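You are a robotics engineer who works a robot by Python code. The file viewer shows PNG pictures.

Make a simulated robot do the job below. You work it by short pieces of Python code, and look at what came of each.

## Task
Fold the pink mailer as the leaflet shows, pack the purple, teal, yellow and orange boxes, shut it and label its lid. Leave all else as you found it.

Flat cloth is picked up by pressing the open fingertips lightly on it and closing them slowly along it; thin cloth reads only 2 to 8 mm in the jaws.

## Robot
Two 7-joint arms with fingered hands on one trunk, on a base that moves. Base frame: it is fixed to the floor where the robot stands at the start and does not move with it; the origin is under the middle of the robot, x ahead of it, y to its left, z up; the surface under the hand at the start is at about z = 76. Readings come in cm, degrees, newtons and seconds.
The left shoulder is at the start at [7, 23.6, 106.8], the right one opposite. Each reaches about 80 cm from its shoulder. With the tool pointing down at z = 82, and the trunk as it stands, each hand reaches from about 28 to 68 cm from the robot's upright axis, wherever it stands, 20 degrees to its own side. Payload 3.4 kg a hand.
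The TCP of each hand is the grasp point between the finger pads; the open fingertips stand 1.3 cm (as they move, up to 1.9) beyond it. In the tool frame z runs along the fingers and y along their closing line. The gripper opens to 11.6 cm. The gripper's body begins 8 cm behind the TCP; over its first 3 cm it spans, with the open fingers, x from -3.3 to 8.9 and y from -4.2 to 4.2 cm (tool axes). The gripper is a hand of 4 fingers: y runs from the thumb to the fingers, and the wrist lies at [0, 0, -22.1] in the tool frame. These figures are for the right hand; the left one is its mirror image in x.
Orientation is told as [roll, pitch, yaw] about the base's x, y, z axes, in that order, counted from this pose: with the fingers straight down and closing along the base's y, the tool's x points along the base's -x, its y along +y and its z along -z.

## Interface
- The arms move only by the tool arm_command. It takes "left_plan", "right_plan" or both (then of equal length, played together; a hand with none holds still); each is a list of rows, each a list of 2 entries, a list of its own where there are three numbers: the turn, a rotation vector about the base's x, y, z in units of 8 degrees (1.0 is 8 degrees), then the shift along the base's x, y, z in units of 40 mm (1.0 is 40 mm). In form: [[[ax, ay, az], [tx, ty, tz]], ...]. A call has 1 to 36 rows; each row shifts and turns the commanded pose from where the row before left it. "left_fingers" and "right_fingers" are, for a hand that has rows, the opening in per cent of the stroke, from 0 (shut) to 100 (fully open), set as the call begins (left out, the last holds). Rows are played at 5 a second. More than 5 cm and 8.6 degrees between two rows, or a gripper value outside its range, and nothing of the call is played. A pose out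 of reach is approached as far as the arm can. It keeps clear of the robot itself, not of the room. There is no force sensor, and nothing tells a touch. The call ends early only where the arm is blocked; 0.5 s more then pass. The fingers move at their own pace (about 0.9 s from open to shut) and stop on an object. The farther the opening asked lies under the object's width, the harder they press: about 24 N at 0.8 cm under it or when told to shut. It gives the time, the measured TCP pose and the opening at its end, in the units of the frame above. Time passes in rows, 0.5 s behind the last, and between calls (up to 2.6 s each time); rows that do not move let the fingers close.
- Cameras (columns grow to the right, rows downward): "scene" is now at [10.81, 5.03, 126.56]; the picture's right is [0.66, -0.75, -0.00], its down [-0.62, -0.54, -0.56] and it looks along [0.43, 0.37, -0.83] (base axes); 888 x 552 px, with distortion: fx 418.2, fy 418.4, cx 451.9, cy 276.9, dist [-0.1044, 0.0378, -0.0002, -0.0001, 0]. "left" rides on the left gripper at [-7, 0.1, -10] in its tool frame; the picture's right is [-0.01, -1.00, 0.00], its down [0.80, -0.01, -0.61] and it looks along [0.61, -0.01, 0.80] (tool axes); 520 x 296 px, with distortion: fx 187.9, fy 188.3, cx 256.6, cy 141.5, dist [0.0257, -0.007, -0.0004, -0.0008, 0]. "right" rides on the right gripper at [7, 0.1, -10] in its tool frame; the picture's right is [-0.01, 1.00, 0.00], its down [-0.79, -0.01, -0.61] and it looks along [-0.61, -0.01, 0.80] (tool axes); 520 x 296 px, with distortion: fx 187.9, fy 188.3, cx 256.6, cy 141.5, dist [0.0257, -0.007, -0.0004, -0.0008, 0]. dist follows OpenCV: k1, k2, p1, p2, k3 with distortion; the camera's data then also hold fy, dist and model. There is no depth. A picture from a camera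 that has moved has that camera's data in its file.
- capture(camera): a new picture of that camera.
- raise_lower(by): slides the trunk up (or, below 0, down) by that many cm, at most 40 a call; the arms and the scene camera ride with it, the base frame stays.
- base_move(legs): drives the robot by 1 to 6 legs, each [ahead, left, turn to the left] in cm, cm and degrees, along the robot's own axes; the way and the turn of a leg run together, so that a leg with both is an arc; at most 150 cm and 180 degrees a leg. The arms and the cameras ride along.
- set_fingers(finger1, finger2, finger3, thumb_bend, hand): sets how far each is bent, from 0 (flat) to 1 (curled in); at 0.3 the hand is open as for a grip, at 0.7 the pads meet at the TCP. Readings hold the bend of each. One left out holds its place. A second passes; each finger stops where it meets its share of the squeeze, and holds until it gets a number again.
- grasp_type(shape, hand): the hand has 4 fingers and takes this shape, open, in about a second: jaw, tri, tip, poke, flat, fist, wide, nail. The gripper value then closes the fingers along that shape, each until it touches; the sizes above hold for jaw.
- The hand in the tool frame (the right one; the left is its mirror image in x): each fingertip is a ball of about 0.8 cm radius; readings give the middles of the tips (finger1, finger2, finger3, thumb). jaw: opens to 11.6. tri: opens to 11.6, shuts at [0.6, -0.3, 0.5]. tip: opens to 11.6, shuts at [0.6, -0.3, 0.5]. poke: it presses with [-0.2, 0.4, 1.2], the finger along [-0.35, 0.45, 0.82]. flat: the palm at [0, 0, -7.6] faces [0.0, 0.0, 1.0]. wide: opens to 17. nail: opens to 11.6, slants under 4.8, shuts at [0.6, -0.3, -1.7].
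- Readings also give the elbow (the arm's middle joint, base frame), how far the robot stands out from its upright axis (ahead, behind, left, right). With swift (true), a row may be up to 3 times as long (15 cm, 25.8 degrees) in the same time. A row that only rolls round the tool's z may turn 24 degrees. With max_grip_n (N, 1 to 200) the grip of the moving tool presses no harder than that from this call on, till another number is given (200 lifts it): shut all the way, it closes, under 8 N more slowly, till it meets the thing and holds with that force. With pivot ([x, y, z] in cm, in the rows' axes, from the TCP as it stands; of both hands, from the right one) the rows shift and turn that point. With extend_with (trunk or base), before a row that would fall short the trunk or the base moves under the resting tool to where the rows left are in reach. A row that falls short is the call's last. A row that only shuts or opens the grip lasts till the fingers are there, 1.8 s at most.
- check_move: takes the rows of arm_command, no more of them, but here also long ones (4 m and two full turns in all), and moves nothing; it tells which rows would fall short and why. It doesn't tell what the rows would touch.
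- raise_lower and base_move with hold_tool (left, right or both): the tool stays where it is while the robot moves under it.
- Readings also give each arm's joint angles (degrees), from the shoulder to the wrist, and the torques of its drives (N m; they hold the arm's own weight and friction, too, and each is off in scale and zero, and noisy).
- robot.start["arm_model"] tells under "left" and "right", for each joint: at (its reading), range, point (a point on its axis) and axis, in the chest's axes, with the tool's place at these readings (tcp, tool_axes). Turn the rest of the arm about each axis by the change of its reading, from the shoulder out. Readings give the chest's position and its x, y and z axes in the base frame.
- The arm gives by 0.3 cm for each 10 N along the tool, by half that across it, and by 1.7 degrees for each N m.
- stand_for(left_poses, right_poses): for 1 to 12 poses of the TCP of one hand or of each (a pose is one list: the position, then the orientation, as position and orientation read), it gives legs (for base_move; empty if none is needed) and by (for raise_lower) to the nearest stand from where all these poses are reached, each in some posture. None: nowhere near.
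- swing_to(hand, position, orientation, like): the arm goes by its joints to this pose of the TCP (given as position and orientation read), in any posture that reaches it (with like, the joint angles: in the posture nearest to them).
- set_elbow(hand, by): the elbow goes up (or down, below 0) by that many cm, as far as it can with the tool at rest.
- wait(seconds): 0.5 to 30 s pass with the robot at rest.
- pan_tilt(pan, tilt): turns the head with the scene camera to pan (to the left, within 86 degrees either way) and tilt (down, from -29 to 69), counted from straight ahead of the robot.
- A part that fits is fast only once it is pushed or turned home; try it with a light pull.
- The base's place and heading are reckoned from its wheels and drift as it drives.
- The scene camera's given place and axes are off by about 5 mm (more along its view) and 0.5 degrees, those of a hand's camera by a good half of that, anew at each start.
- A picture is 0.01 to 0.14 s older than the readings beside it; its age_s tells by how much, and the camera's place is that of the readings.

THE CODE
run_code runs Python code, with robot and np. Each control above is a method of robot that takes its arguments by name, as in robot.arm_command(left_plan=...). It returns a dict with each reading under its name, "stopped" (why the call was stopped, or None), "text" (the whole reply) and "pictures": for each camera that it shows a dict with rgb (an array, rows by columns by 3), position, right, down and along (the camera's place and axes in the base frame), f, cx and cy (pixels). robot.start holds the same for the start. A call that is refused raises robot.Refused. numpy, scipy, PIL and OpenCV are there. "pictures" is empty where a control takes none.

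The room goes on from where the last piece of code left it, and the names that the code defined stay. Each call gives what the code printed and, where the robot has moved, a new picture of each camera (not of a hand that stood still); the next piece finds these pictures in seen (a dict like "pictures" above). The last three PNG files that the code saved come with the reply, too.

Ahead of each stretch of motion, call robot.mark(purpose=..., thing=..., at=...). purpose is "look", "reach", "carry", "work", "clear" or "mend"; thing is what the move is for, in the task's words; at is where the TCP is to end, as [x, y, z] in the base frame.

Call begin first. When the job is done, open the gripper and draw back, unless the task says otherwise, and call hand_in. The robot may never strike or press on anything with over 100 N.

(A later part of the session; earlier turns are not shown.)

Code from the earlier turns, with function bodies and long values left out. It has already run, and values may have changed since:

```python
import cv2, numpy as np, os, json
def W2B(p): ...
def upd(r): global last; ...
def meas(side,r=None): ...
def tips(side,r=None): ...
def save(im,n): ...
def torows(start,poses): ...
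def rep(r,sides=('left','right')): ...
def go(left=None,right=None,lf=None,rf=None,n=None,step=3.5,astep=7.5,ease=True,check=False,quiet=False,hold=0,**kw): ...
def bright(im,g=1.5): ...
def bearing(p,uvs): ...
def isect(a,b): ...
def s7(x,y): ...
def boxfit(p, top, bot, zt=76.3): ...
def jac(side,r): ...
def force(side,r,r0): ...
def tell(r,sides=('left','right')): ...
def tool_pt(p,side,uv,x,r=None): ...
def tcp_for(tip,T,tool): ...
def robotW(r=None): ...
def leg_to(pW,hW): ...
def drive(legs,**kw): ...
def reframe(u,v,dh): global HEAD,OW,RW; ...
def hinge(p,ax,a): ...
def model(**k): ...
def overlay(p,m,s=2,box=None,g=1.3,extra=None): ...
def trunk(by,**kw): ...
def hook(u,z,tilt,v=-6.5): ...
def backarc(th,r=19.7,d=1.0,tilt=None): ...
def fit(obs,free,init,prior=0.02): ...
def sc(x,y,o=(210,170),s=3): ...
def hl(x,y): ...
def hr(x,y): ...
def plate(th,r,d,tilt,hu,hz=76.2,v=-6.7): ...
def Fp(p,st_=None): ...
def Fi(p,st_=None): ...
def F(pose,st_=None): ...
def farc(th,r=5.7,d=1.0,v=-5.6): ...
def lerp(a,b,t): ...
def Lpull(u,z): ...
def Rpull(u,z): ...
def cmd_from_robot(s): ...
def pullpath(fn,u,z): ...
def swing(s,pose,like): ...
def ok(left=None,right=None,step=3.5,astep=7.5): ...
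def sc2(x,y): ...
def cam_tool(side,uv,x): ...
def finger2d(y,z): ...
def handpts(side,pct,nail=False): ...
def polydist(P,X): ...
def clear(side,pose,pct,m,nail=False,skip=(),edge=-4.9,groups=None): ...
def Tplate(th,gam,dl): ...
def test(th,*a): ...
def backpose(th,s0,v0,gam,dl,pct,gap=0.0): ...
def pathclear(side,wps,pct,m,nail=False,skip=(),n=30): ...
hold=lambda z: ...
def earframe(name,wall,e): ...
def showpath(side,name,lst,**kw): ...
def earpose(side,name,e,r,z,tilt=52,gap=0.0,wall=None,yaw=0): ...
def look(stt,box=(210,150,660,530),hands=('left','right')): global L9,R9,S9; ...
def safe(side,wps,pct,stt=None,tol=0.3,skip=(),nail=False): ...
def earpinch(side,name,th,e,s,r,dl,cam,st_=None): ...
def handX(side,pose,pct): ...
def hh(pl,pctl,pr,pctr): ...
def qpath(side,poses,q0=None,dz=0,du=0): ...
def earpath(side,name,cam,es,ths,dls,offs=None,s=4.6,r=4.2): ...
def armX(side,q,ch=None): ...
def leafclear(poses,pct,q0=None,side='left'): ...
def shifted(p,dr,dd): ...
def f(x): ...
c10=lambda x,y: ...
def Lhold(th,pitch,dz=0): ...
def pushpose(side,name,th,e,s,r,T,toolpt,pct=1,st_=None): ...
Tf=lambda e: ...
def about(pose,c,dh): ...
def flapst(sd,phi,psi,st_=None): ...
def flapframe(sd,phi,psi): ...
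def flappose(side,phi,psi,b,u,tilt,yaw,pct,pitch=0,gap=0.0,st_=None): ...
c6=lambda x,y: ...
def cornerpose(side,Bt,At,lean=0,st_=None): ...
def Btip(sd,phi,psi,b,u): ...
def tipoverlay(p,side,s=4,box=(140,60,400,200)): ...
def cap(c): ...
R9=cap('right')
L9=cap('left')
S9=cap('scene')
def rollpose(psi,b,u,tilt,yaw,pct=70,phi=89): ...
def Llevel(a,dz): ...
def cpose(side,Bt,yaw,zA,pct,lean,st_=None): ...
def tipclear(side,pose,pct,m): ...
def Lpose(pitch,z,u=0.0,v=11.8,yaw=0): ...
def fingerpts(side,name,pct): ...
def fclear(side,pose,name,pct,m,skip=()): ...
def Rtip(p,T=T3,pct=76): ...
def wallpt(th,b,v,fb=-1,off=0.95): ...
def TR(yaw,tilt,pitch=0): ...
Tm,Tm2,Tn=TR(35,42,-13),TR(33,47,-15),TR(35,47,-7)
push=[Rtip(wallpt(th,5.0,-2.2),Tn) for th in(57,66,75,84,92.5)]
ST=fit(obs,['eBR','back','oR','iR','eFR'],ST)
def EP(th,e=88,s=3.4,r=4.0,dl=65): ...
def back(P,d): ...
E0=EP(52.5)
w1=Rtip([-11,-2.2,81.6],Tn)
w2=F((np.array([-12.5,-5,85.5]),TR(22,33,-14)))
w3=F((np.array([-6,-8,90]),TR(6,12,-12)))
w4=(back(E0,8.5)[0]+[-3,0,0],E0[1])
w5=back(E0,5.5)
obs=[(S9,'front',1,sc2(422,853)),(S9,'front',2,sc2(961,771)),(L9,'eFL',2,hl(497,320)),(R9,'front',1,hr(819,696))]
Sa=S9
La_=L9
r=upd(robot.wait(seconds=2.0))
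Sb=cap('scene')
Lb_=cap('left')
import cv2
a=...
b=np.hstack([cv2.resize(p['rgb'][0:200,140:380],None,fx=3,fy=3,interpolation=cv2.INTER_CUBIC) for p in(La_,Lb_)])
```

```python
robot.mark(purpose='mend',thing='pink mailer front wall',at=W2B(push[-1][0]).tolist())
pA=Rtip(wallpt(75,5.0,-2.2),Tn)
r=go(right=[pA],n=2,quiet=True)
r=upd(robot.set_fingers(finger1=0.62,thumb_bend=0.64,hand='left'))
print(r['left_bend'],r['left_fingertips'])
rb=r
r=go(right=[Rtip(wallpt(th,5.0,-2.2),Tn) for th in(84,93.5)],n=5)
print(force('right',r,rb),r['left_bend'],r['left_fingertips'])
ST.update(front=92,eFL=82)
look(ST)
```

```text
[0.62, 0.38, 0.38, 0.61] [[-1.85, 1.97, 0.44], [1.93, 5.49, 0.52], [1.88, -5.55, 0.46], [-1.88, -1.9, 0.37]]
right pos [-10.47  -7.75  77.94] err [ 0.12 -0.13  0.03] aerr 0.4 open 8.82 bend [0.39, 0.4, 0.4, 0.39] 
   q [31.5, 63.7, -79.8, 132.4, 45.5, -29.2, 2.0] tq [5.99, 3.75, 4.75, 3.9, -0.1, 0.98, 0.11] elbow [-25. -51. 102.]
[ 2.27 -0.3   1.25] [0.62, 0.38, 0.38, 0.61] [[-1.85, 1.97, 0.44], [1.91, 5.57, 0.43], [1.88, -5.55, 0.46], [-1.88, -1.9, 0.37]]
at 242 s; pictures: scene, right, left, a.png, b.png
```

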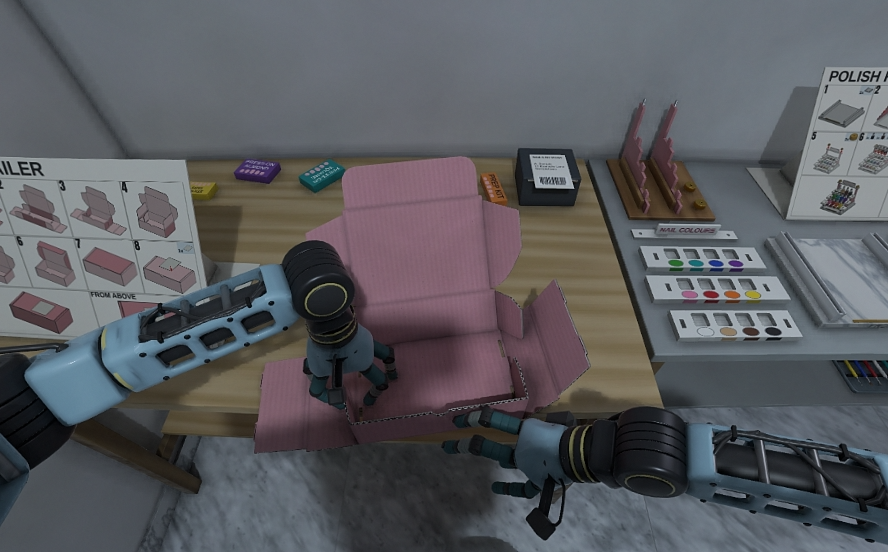

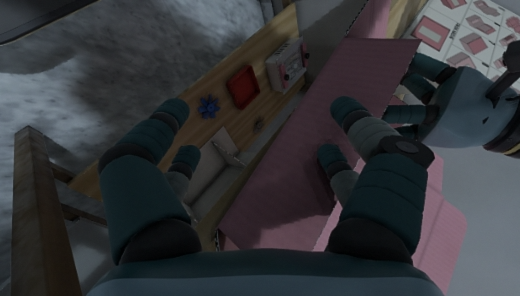

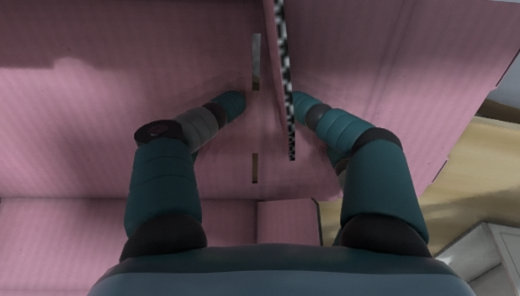

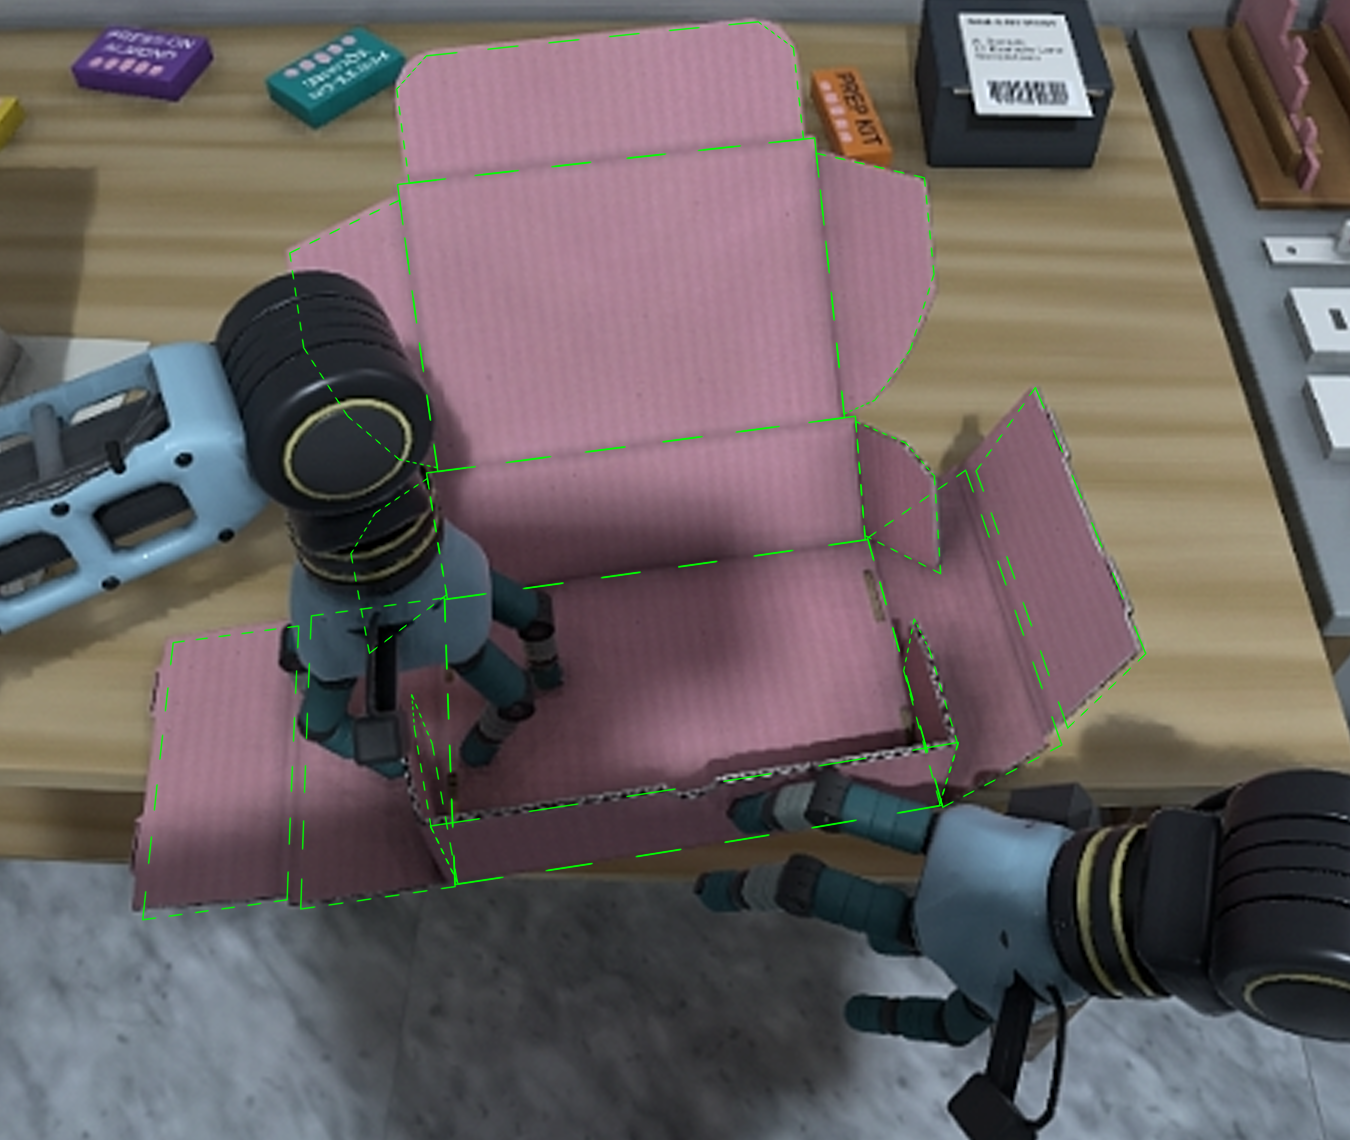

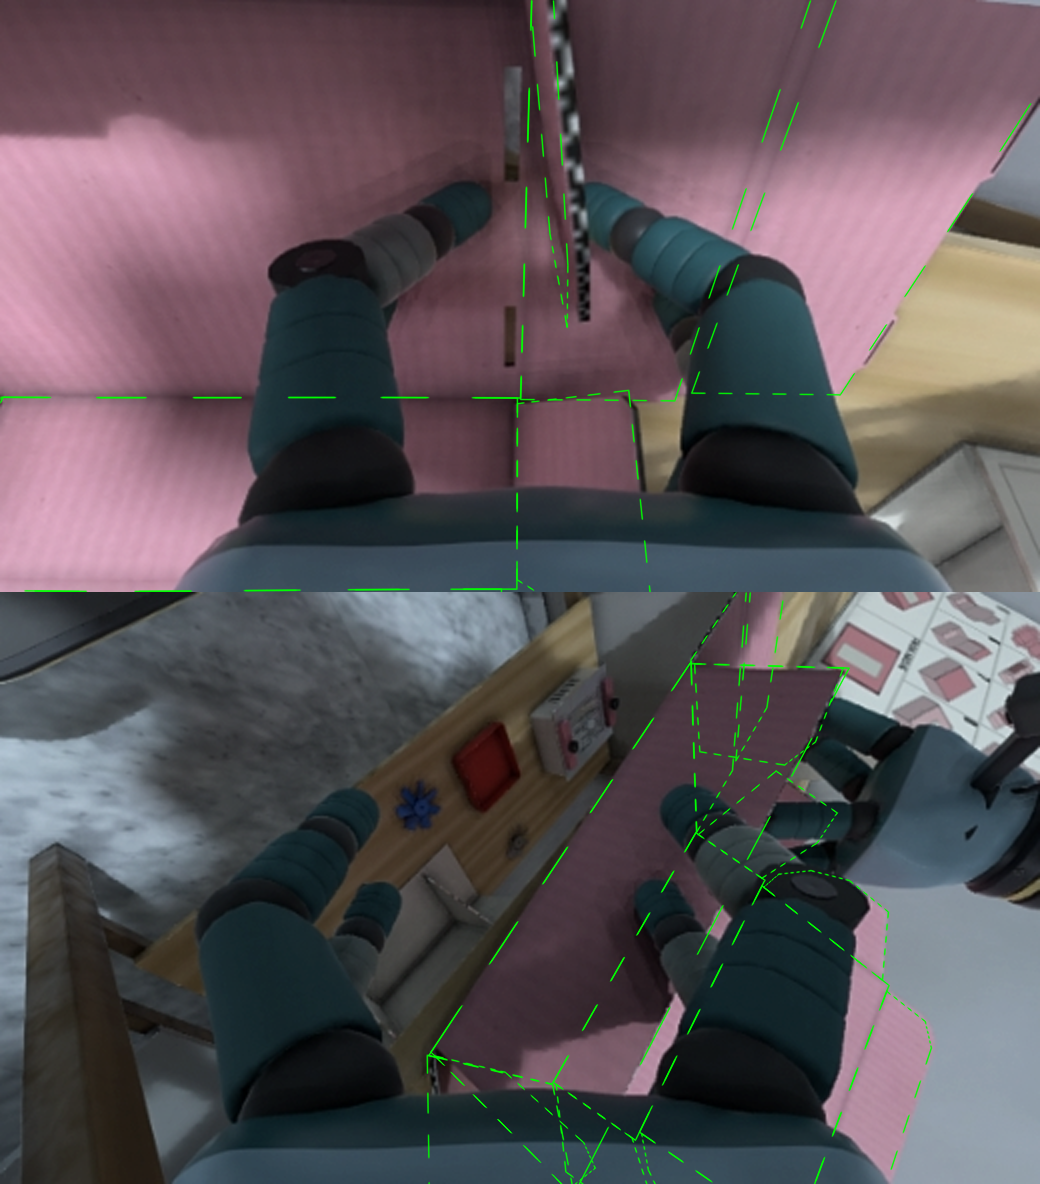

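```python
r=upd(robot.set_fingers(finger1=0.75,thumb_bend=0.74,hand='left'))
print(r['clock'],r['left_bend'],r['left_fingertips'])
r=upd(robot.wait(seconds=1.5))
print(r['clock'],r['left_bend'],r['left_fingertips'])
ST.update(eFL=89)
look(ST,hands=('left',))
```

```text
243.0 [0.68, 0.37, 0.38, 0.7] [[-1.9, 1.16, 0.33], [1.91, 5.57, 0.43], [1.88, -5.55, 0.46], [-1.82, -0.04, 0.26]]
244.5 [0.67, 0.37, 0.38, 0.7] [[-1.93, 1.31, 0.31], [1.91, 5.57, 0.43], [1.88, -5.55, 0.46], [-1.82, -0.04, 0.26]]
at 245 s; pictures: scene, left, a.png, b.png
```

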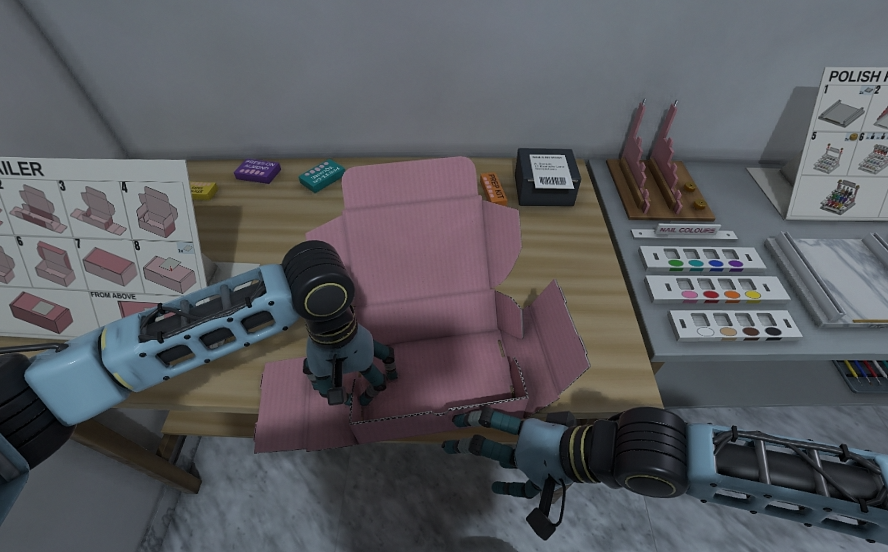

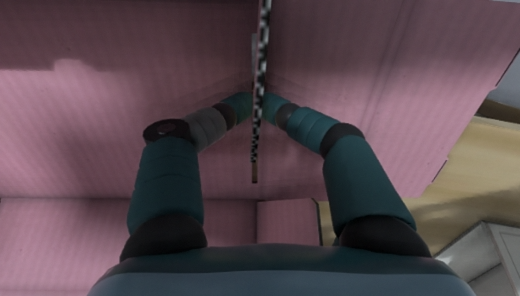

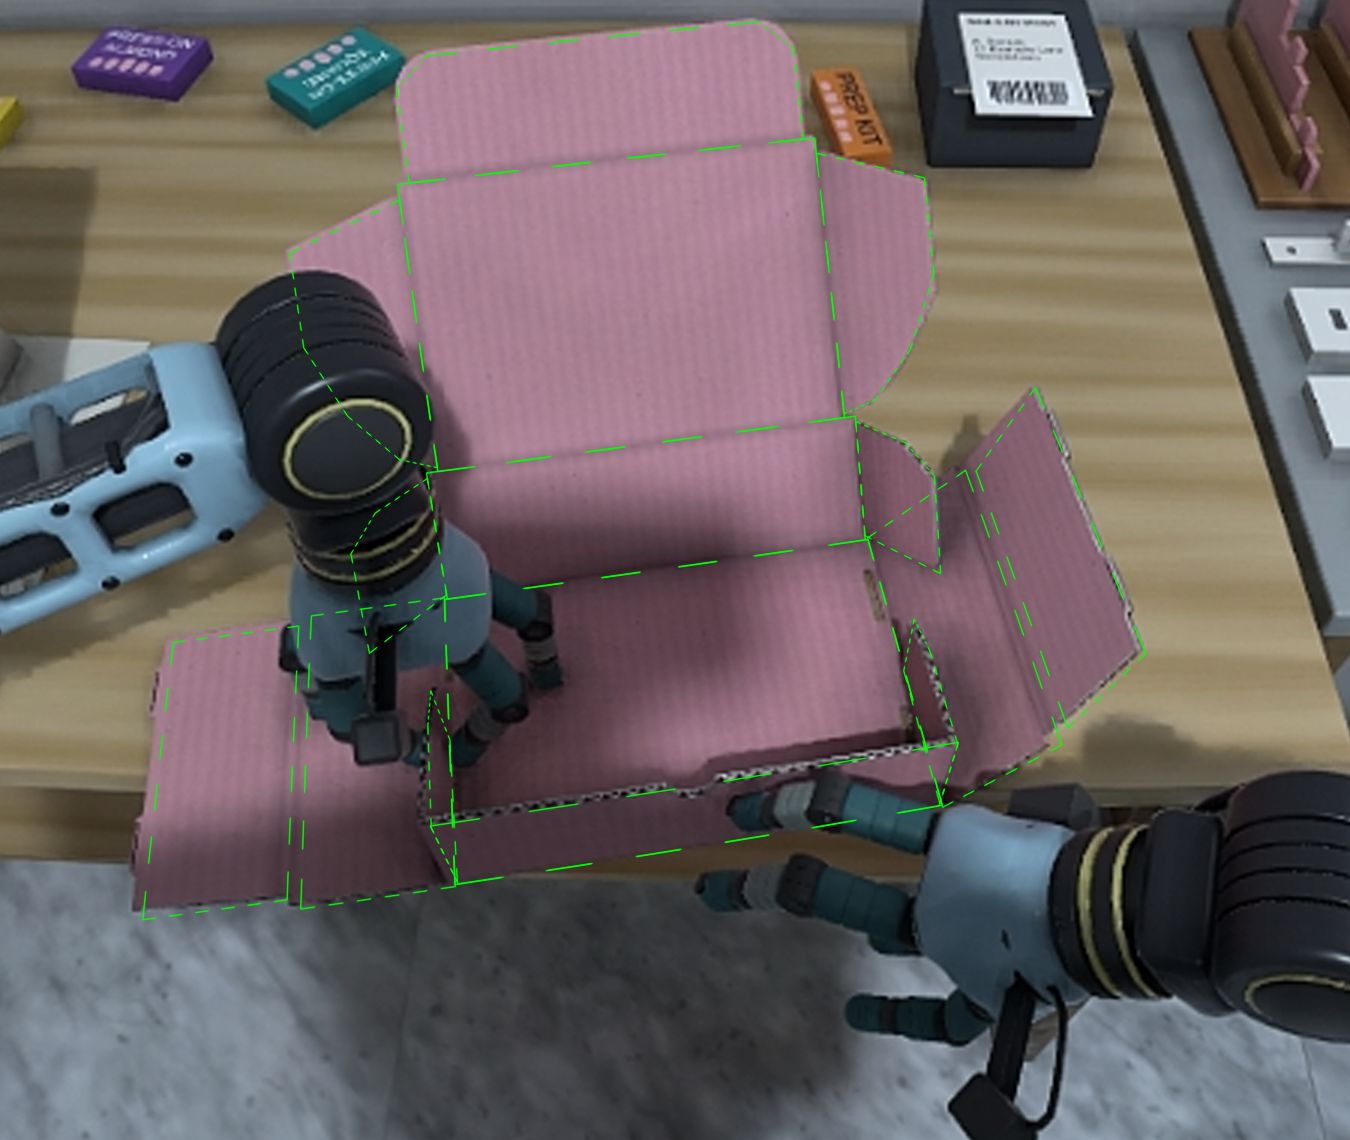

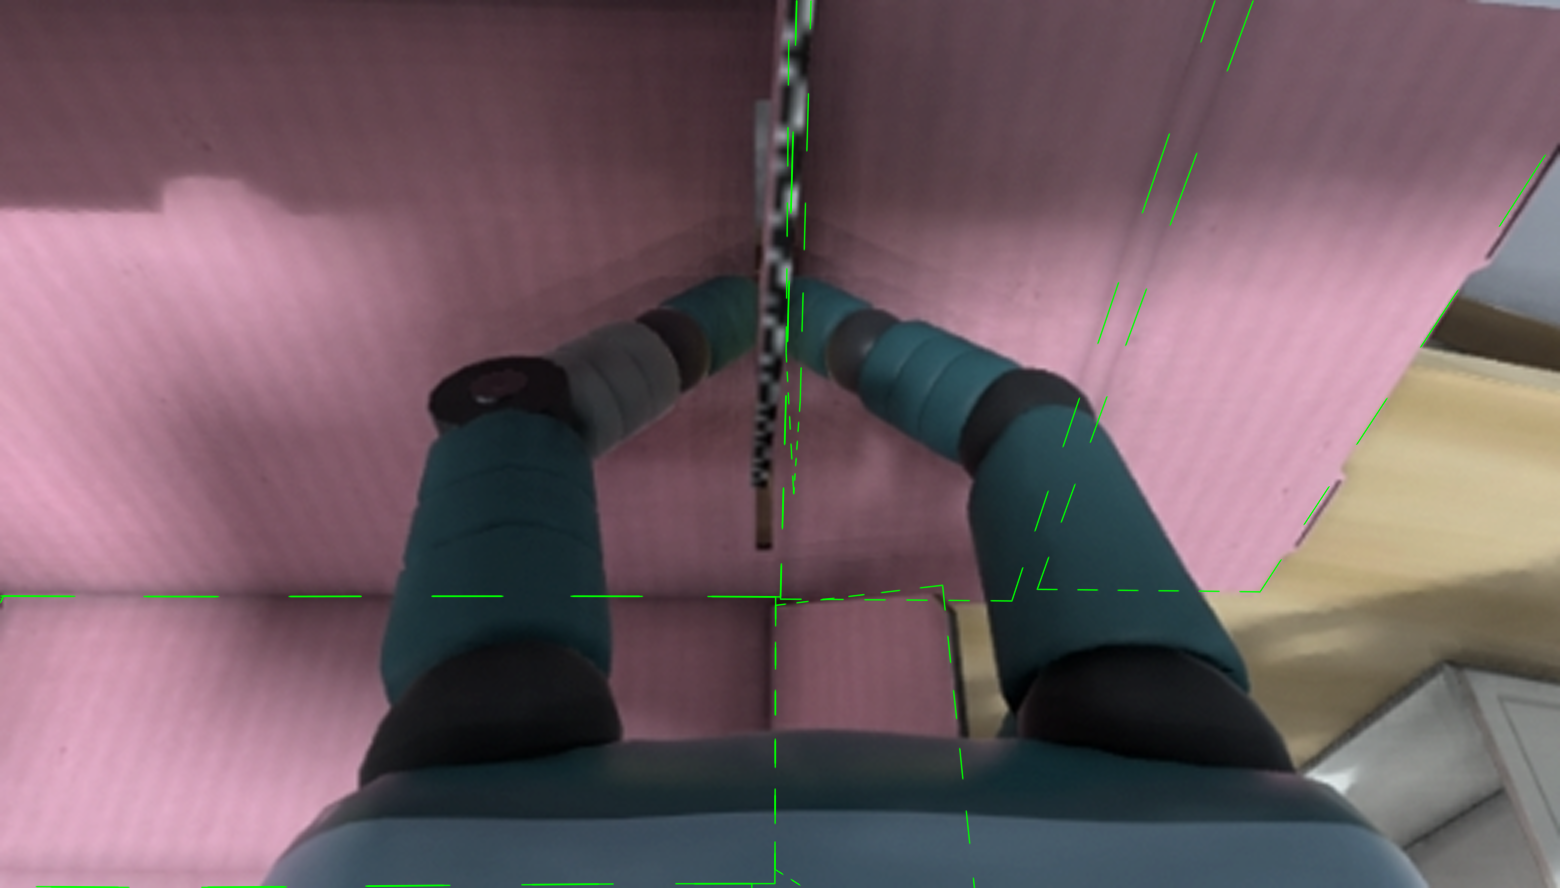

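```python
robot.mark(purpose='clear',thing='pink mailer front wall',at=W2B(w1[0]).tolist())
r=go(right=[w1],n=3,quiet=True)
print(r['left_bend'],r['left_fingertips'])
look(ST)
```

```text
[0.72, 0.38, 0.38, 0.65] [[-1.92, 0.47, 0.1], [1.91, 5.57, 0.43], [1.88, -5.55, 0.46], [-1.95, -0.91, 0.16]]
at 246 s; pictures: scene, right, a.png, b.png
```

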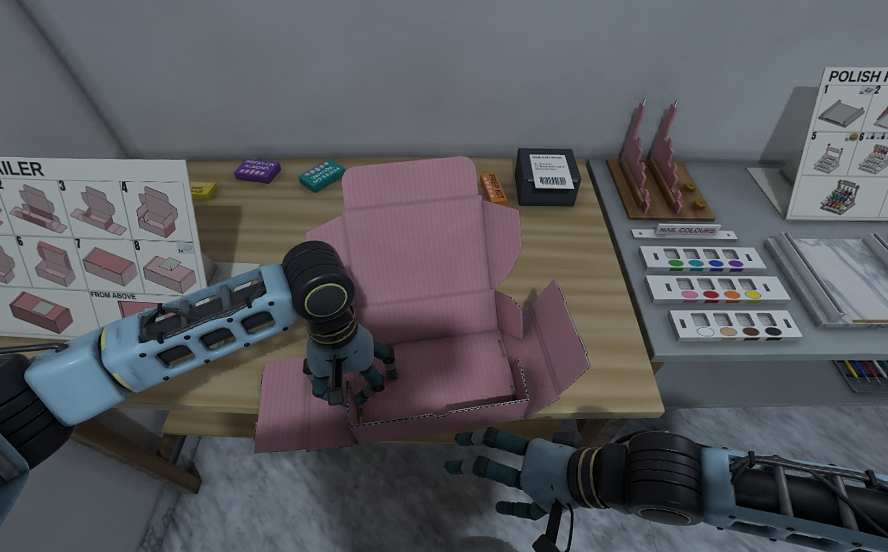

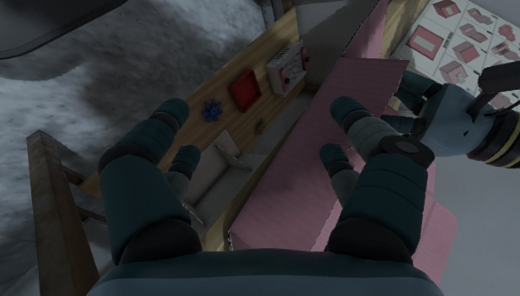

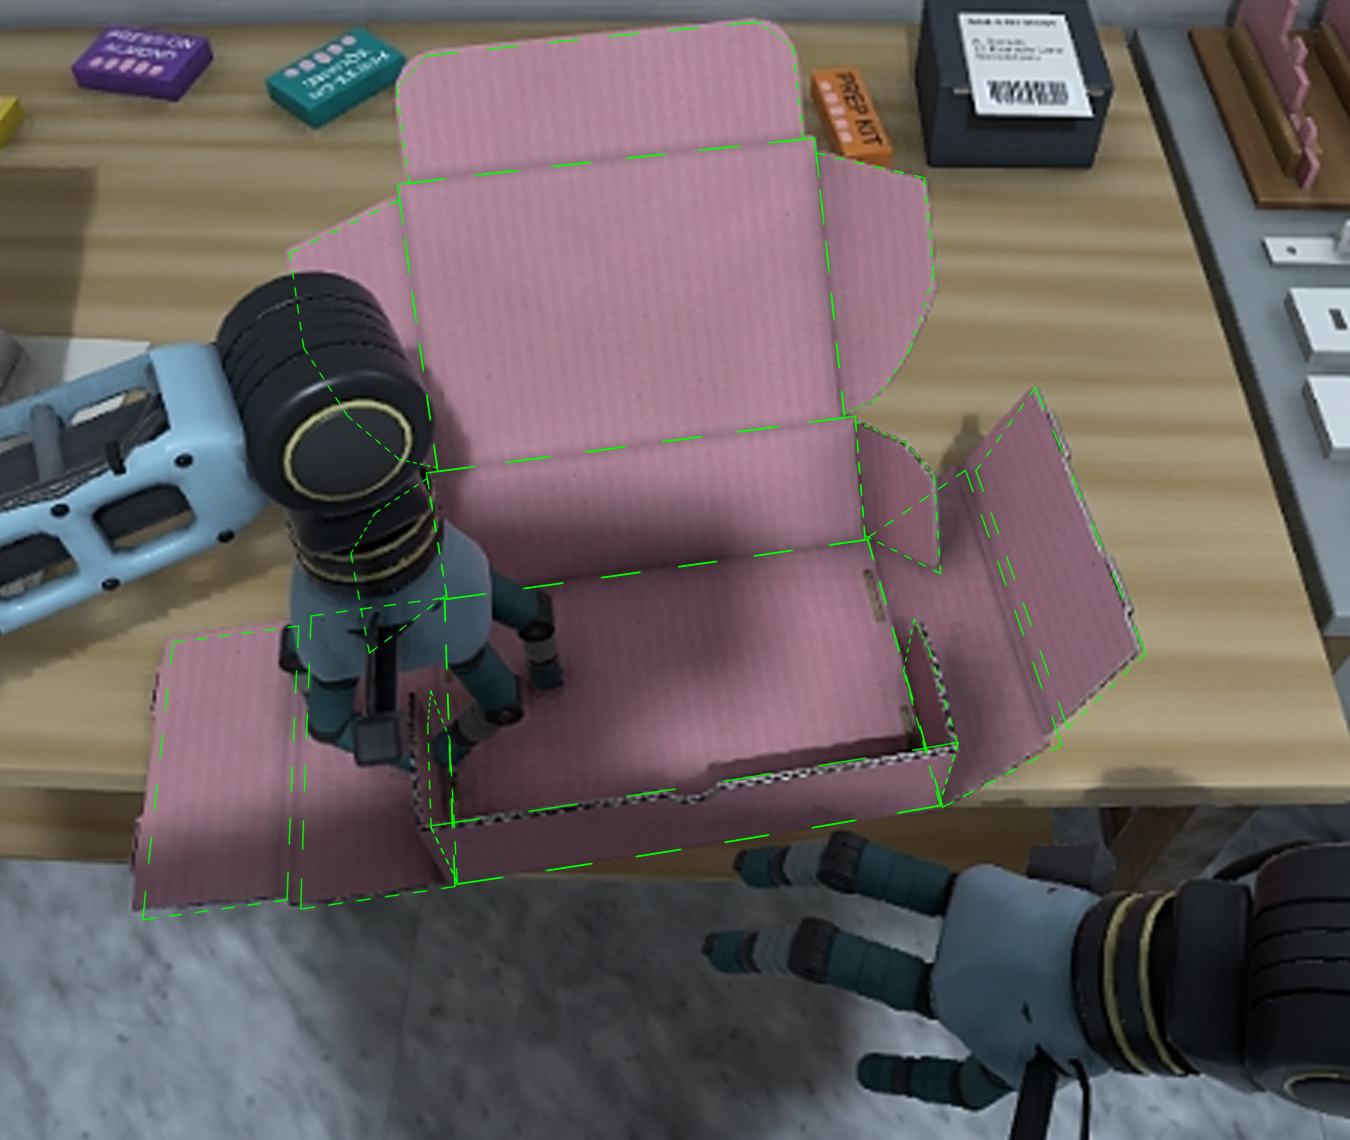

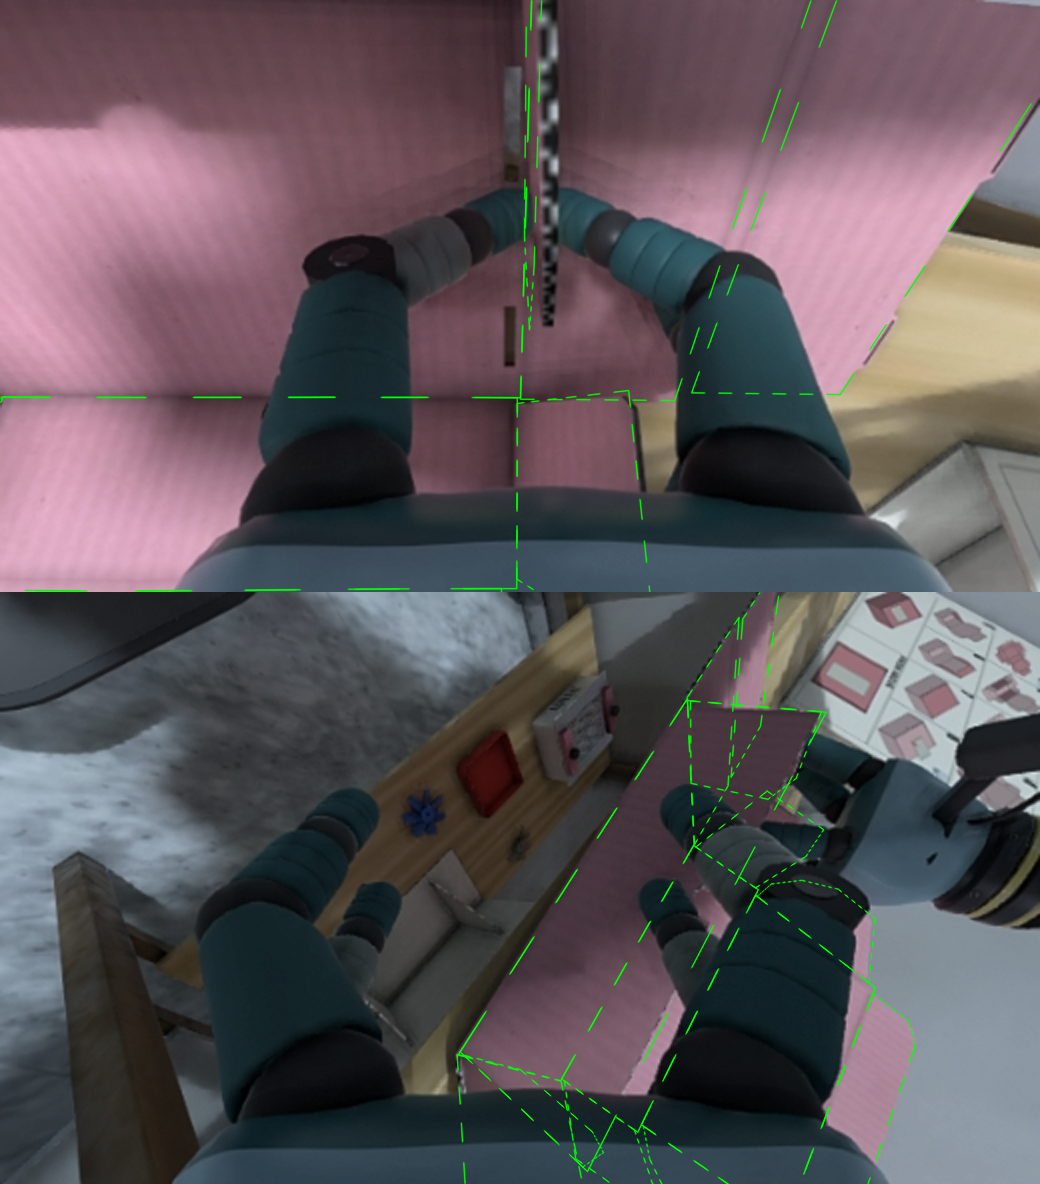

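```python
ST.update(front=91,eFL=85)
wps=[w2,w3,w4,w5]
if safe('right',wps,55):
    robot.mark(purpose='reach',thing='pink mailer back-right ear',at=W2B(E0[0]).tolist())
    r=go(right=wps,rf=50)
    print(r['left_bend'],r['left_fingertips'])
    look(ST)
```

```text
right clearance {'tip-': (1.4, 'front')}
right pos [ 10.6  -10.97  87.25] err [0.1  0.13 0.09] aerr 0.2 open 5.74 bend [0.5, 0.5, 0.5, 0.5] 
   q [79.9, 15.2, -83.1, 64.3, 88.1, -98.8, -52.0] tq [14.58, -0.27, 5.36, 0.74, 0.19, -0.14, 0.04] elbow [ -6. -32. 110.]
[0.72, 0.37, 0.38, 0.66] [[-1.84, 0.57, 0.11], [1.91, 5.57, 0.43], [1.88, -5.55, 0.46], [-1.95, -0.91, 0.16]]
at 249 s; pictures: scene, right, a.png, b.png
```

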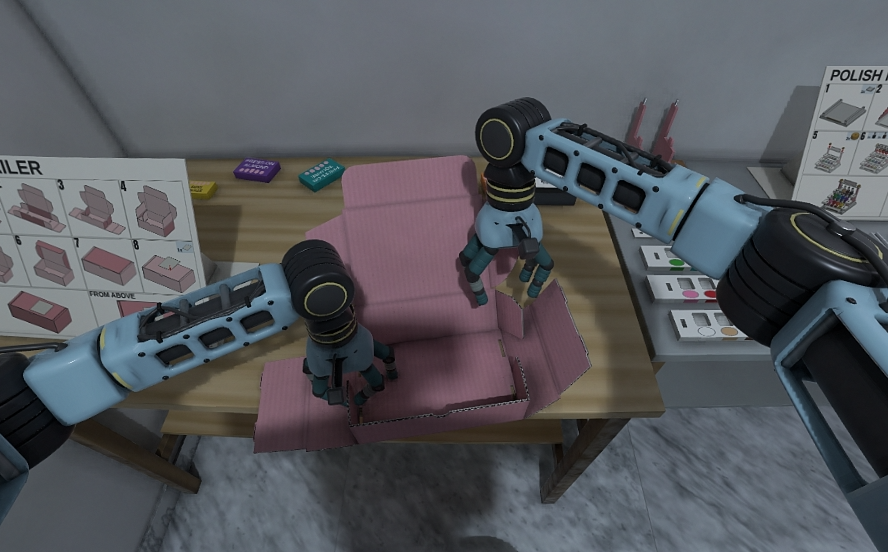

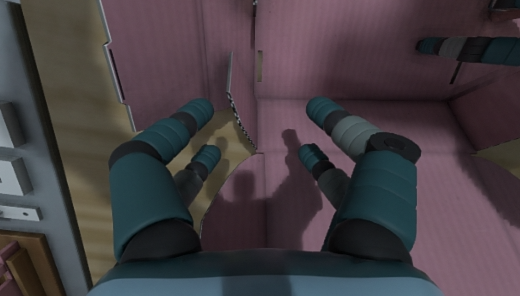

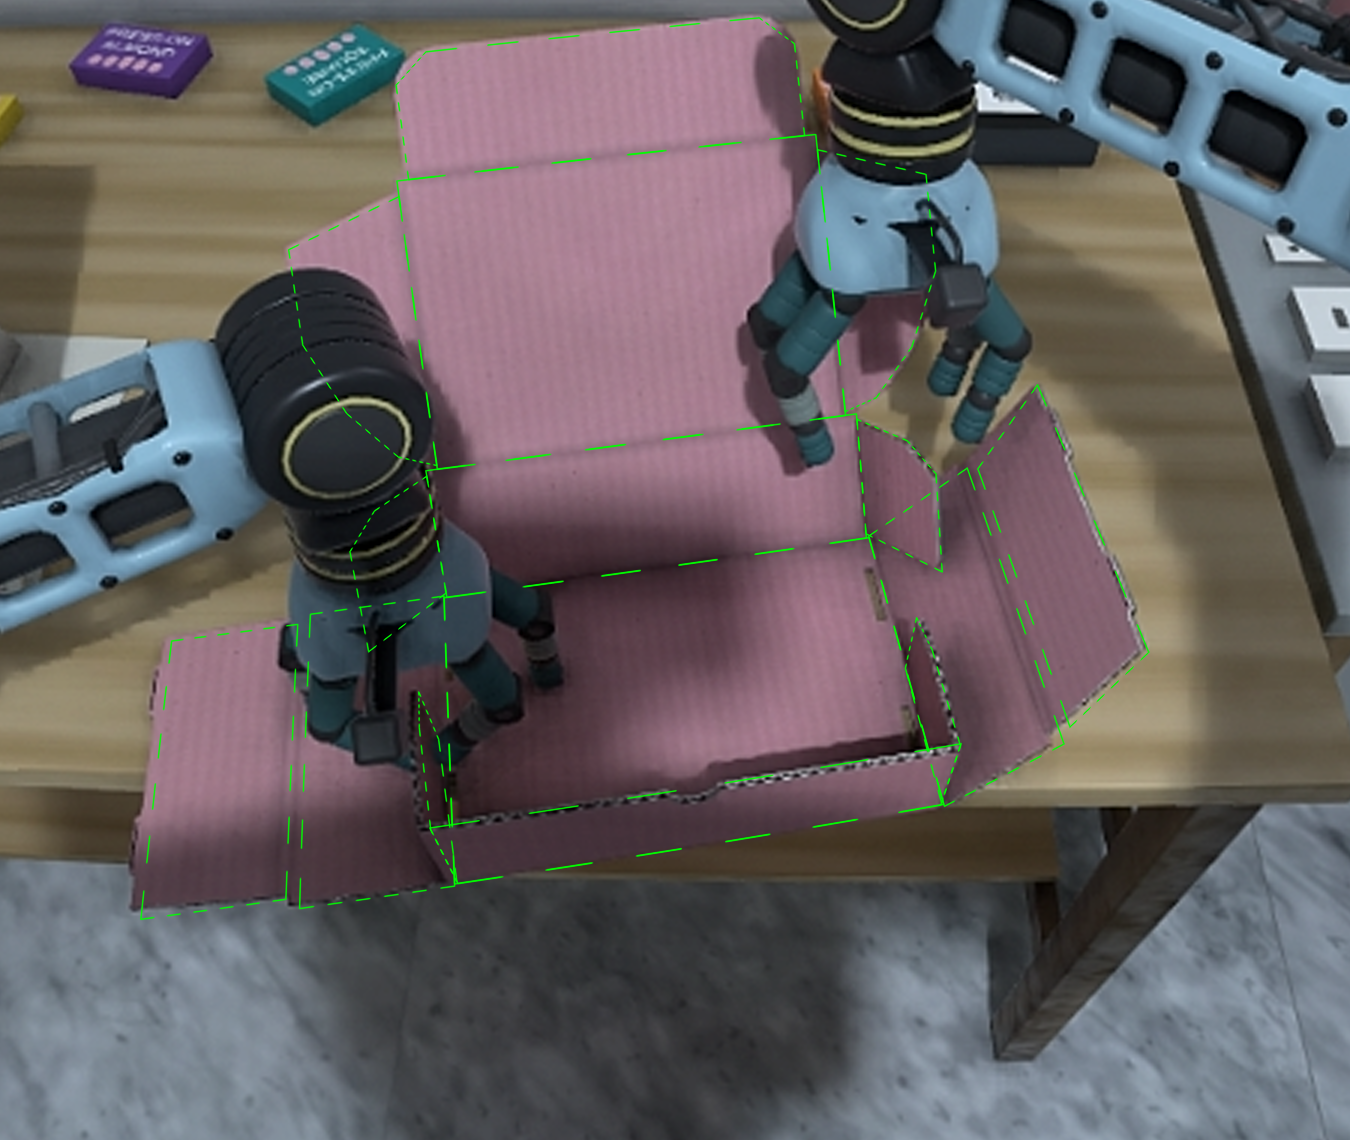

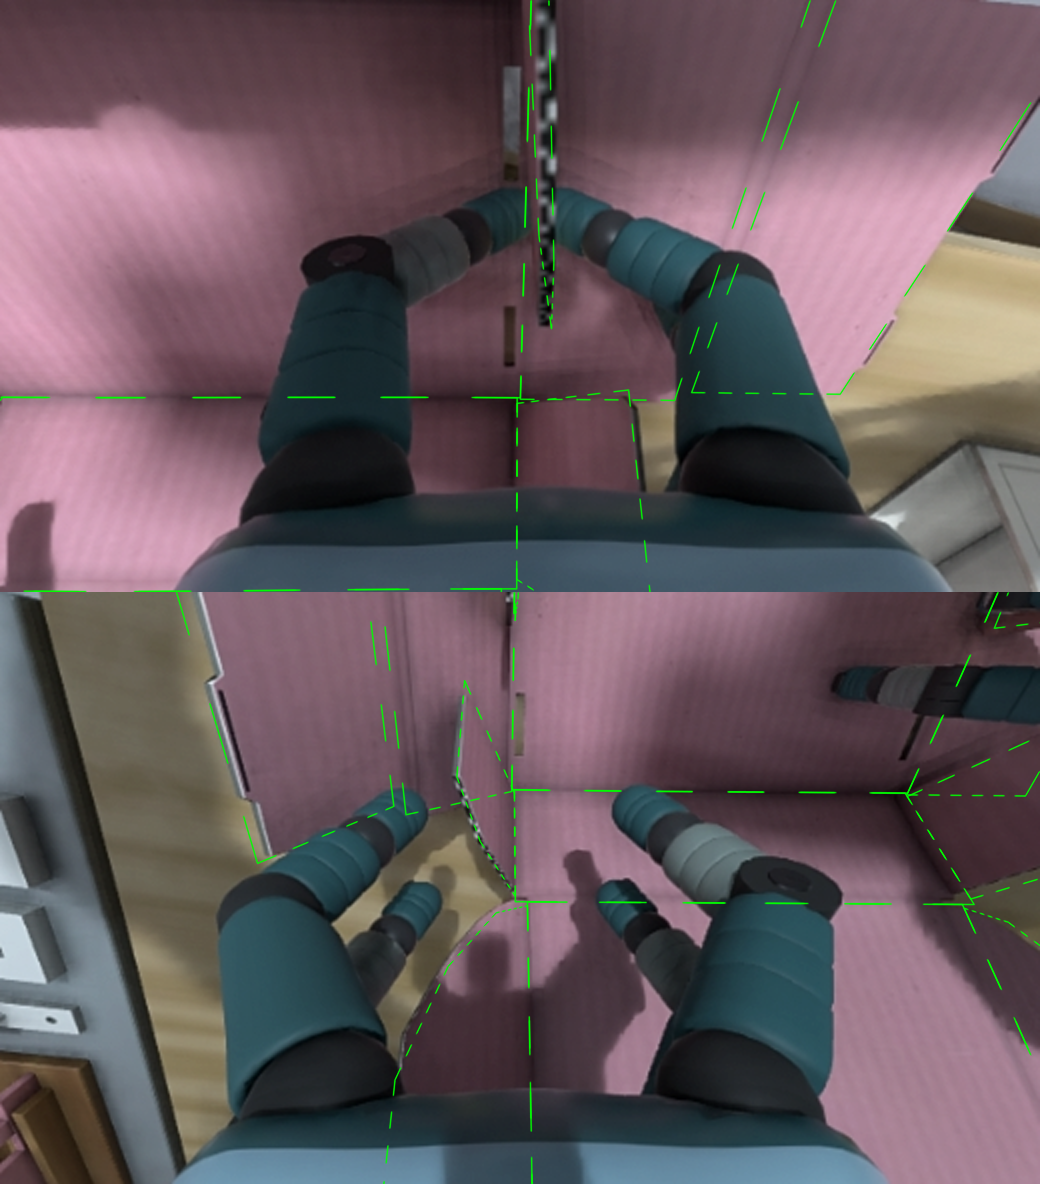

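```python
E0=EP(53.5)
if ok(right=[E0]):
    r=go(right=[E0],n=5,quiet=True)
    print(r['right_bend'],meas('right')[0]-E0[0])
    r=go(right=[],rf=0,n=4)
    r=upd(robot.wait(seconds=0.7))
    print(r['right_bend'],r['right_fingertips'],r['left_fingertips'])
    ST.update(eBR=88,back=53.5)
    look(ST)
```

```text
[0.5, 0.5, 0.5, 0.5] [ 0.03 -0.02  0.3 ]
right pos [  9.32 -11.21  81.9 ] err [0.1  0.05 0.13] aerr 0.3 open 0.02 bend [0.71, 0.71, 0.71, 0.72] 
   q [74.4, 17.5, -85.0, 68.4, 84.2, -92.9, -50.3] tq [15.09, -2.25, 6.03, 1.77, 0.47, -0.4, -0.02] elbow [ -7. -33. 107.]
[0.71, 0.71, 0.71, 0.72] [[1.94, 0.74, 0.36], [-1.87, 0.58, 0.37], [-1.93, -0.61, 0.43], [1.81, -0.51, 0.42]] [[-1.84, 0.57, 0.11], [1.91, 5.57, 0.43], [1.88, -5.55, 0.46], [-1.95, -0.91, 0.16]]
at 255 s; pictures: scene, right, a.png, b.png
```

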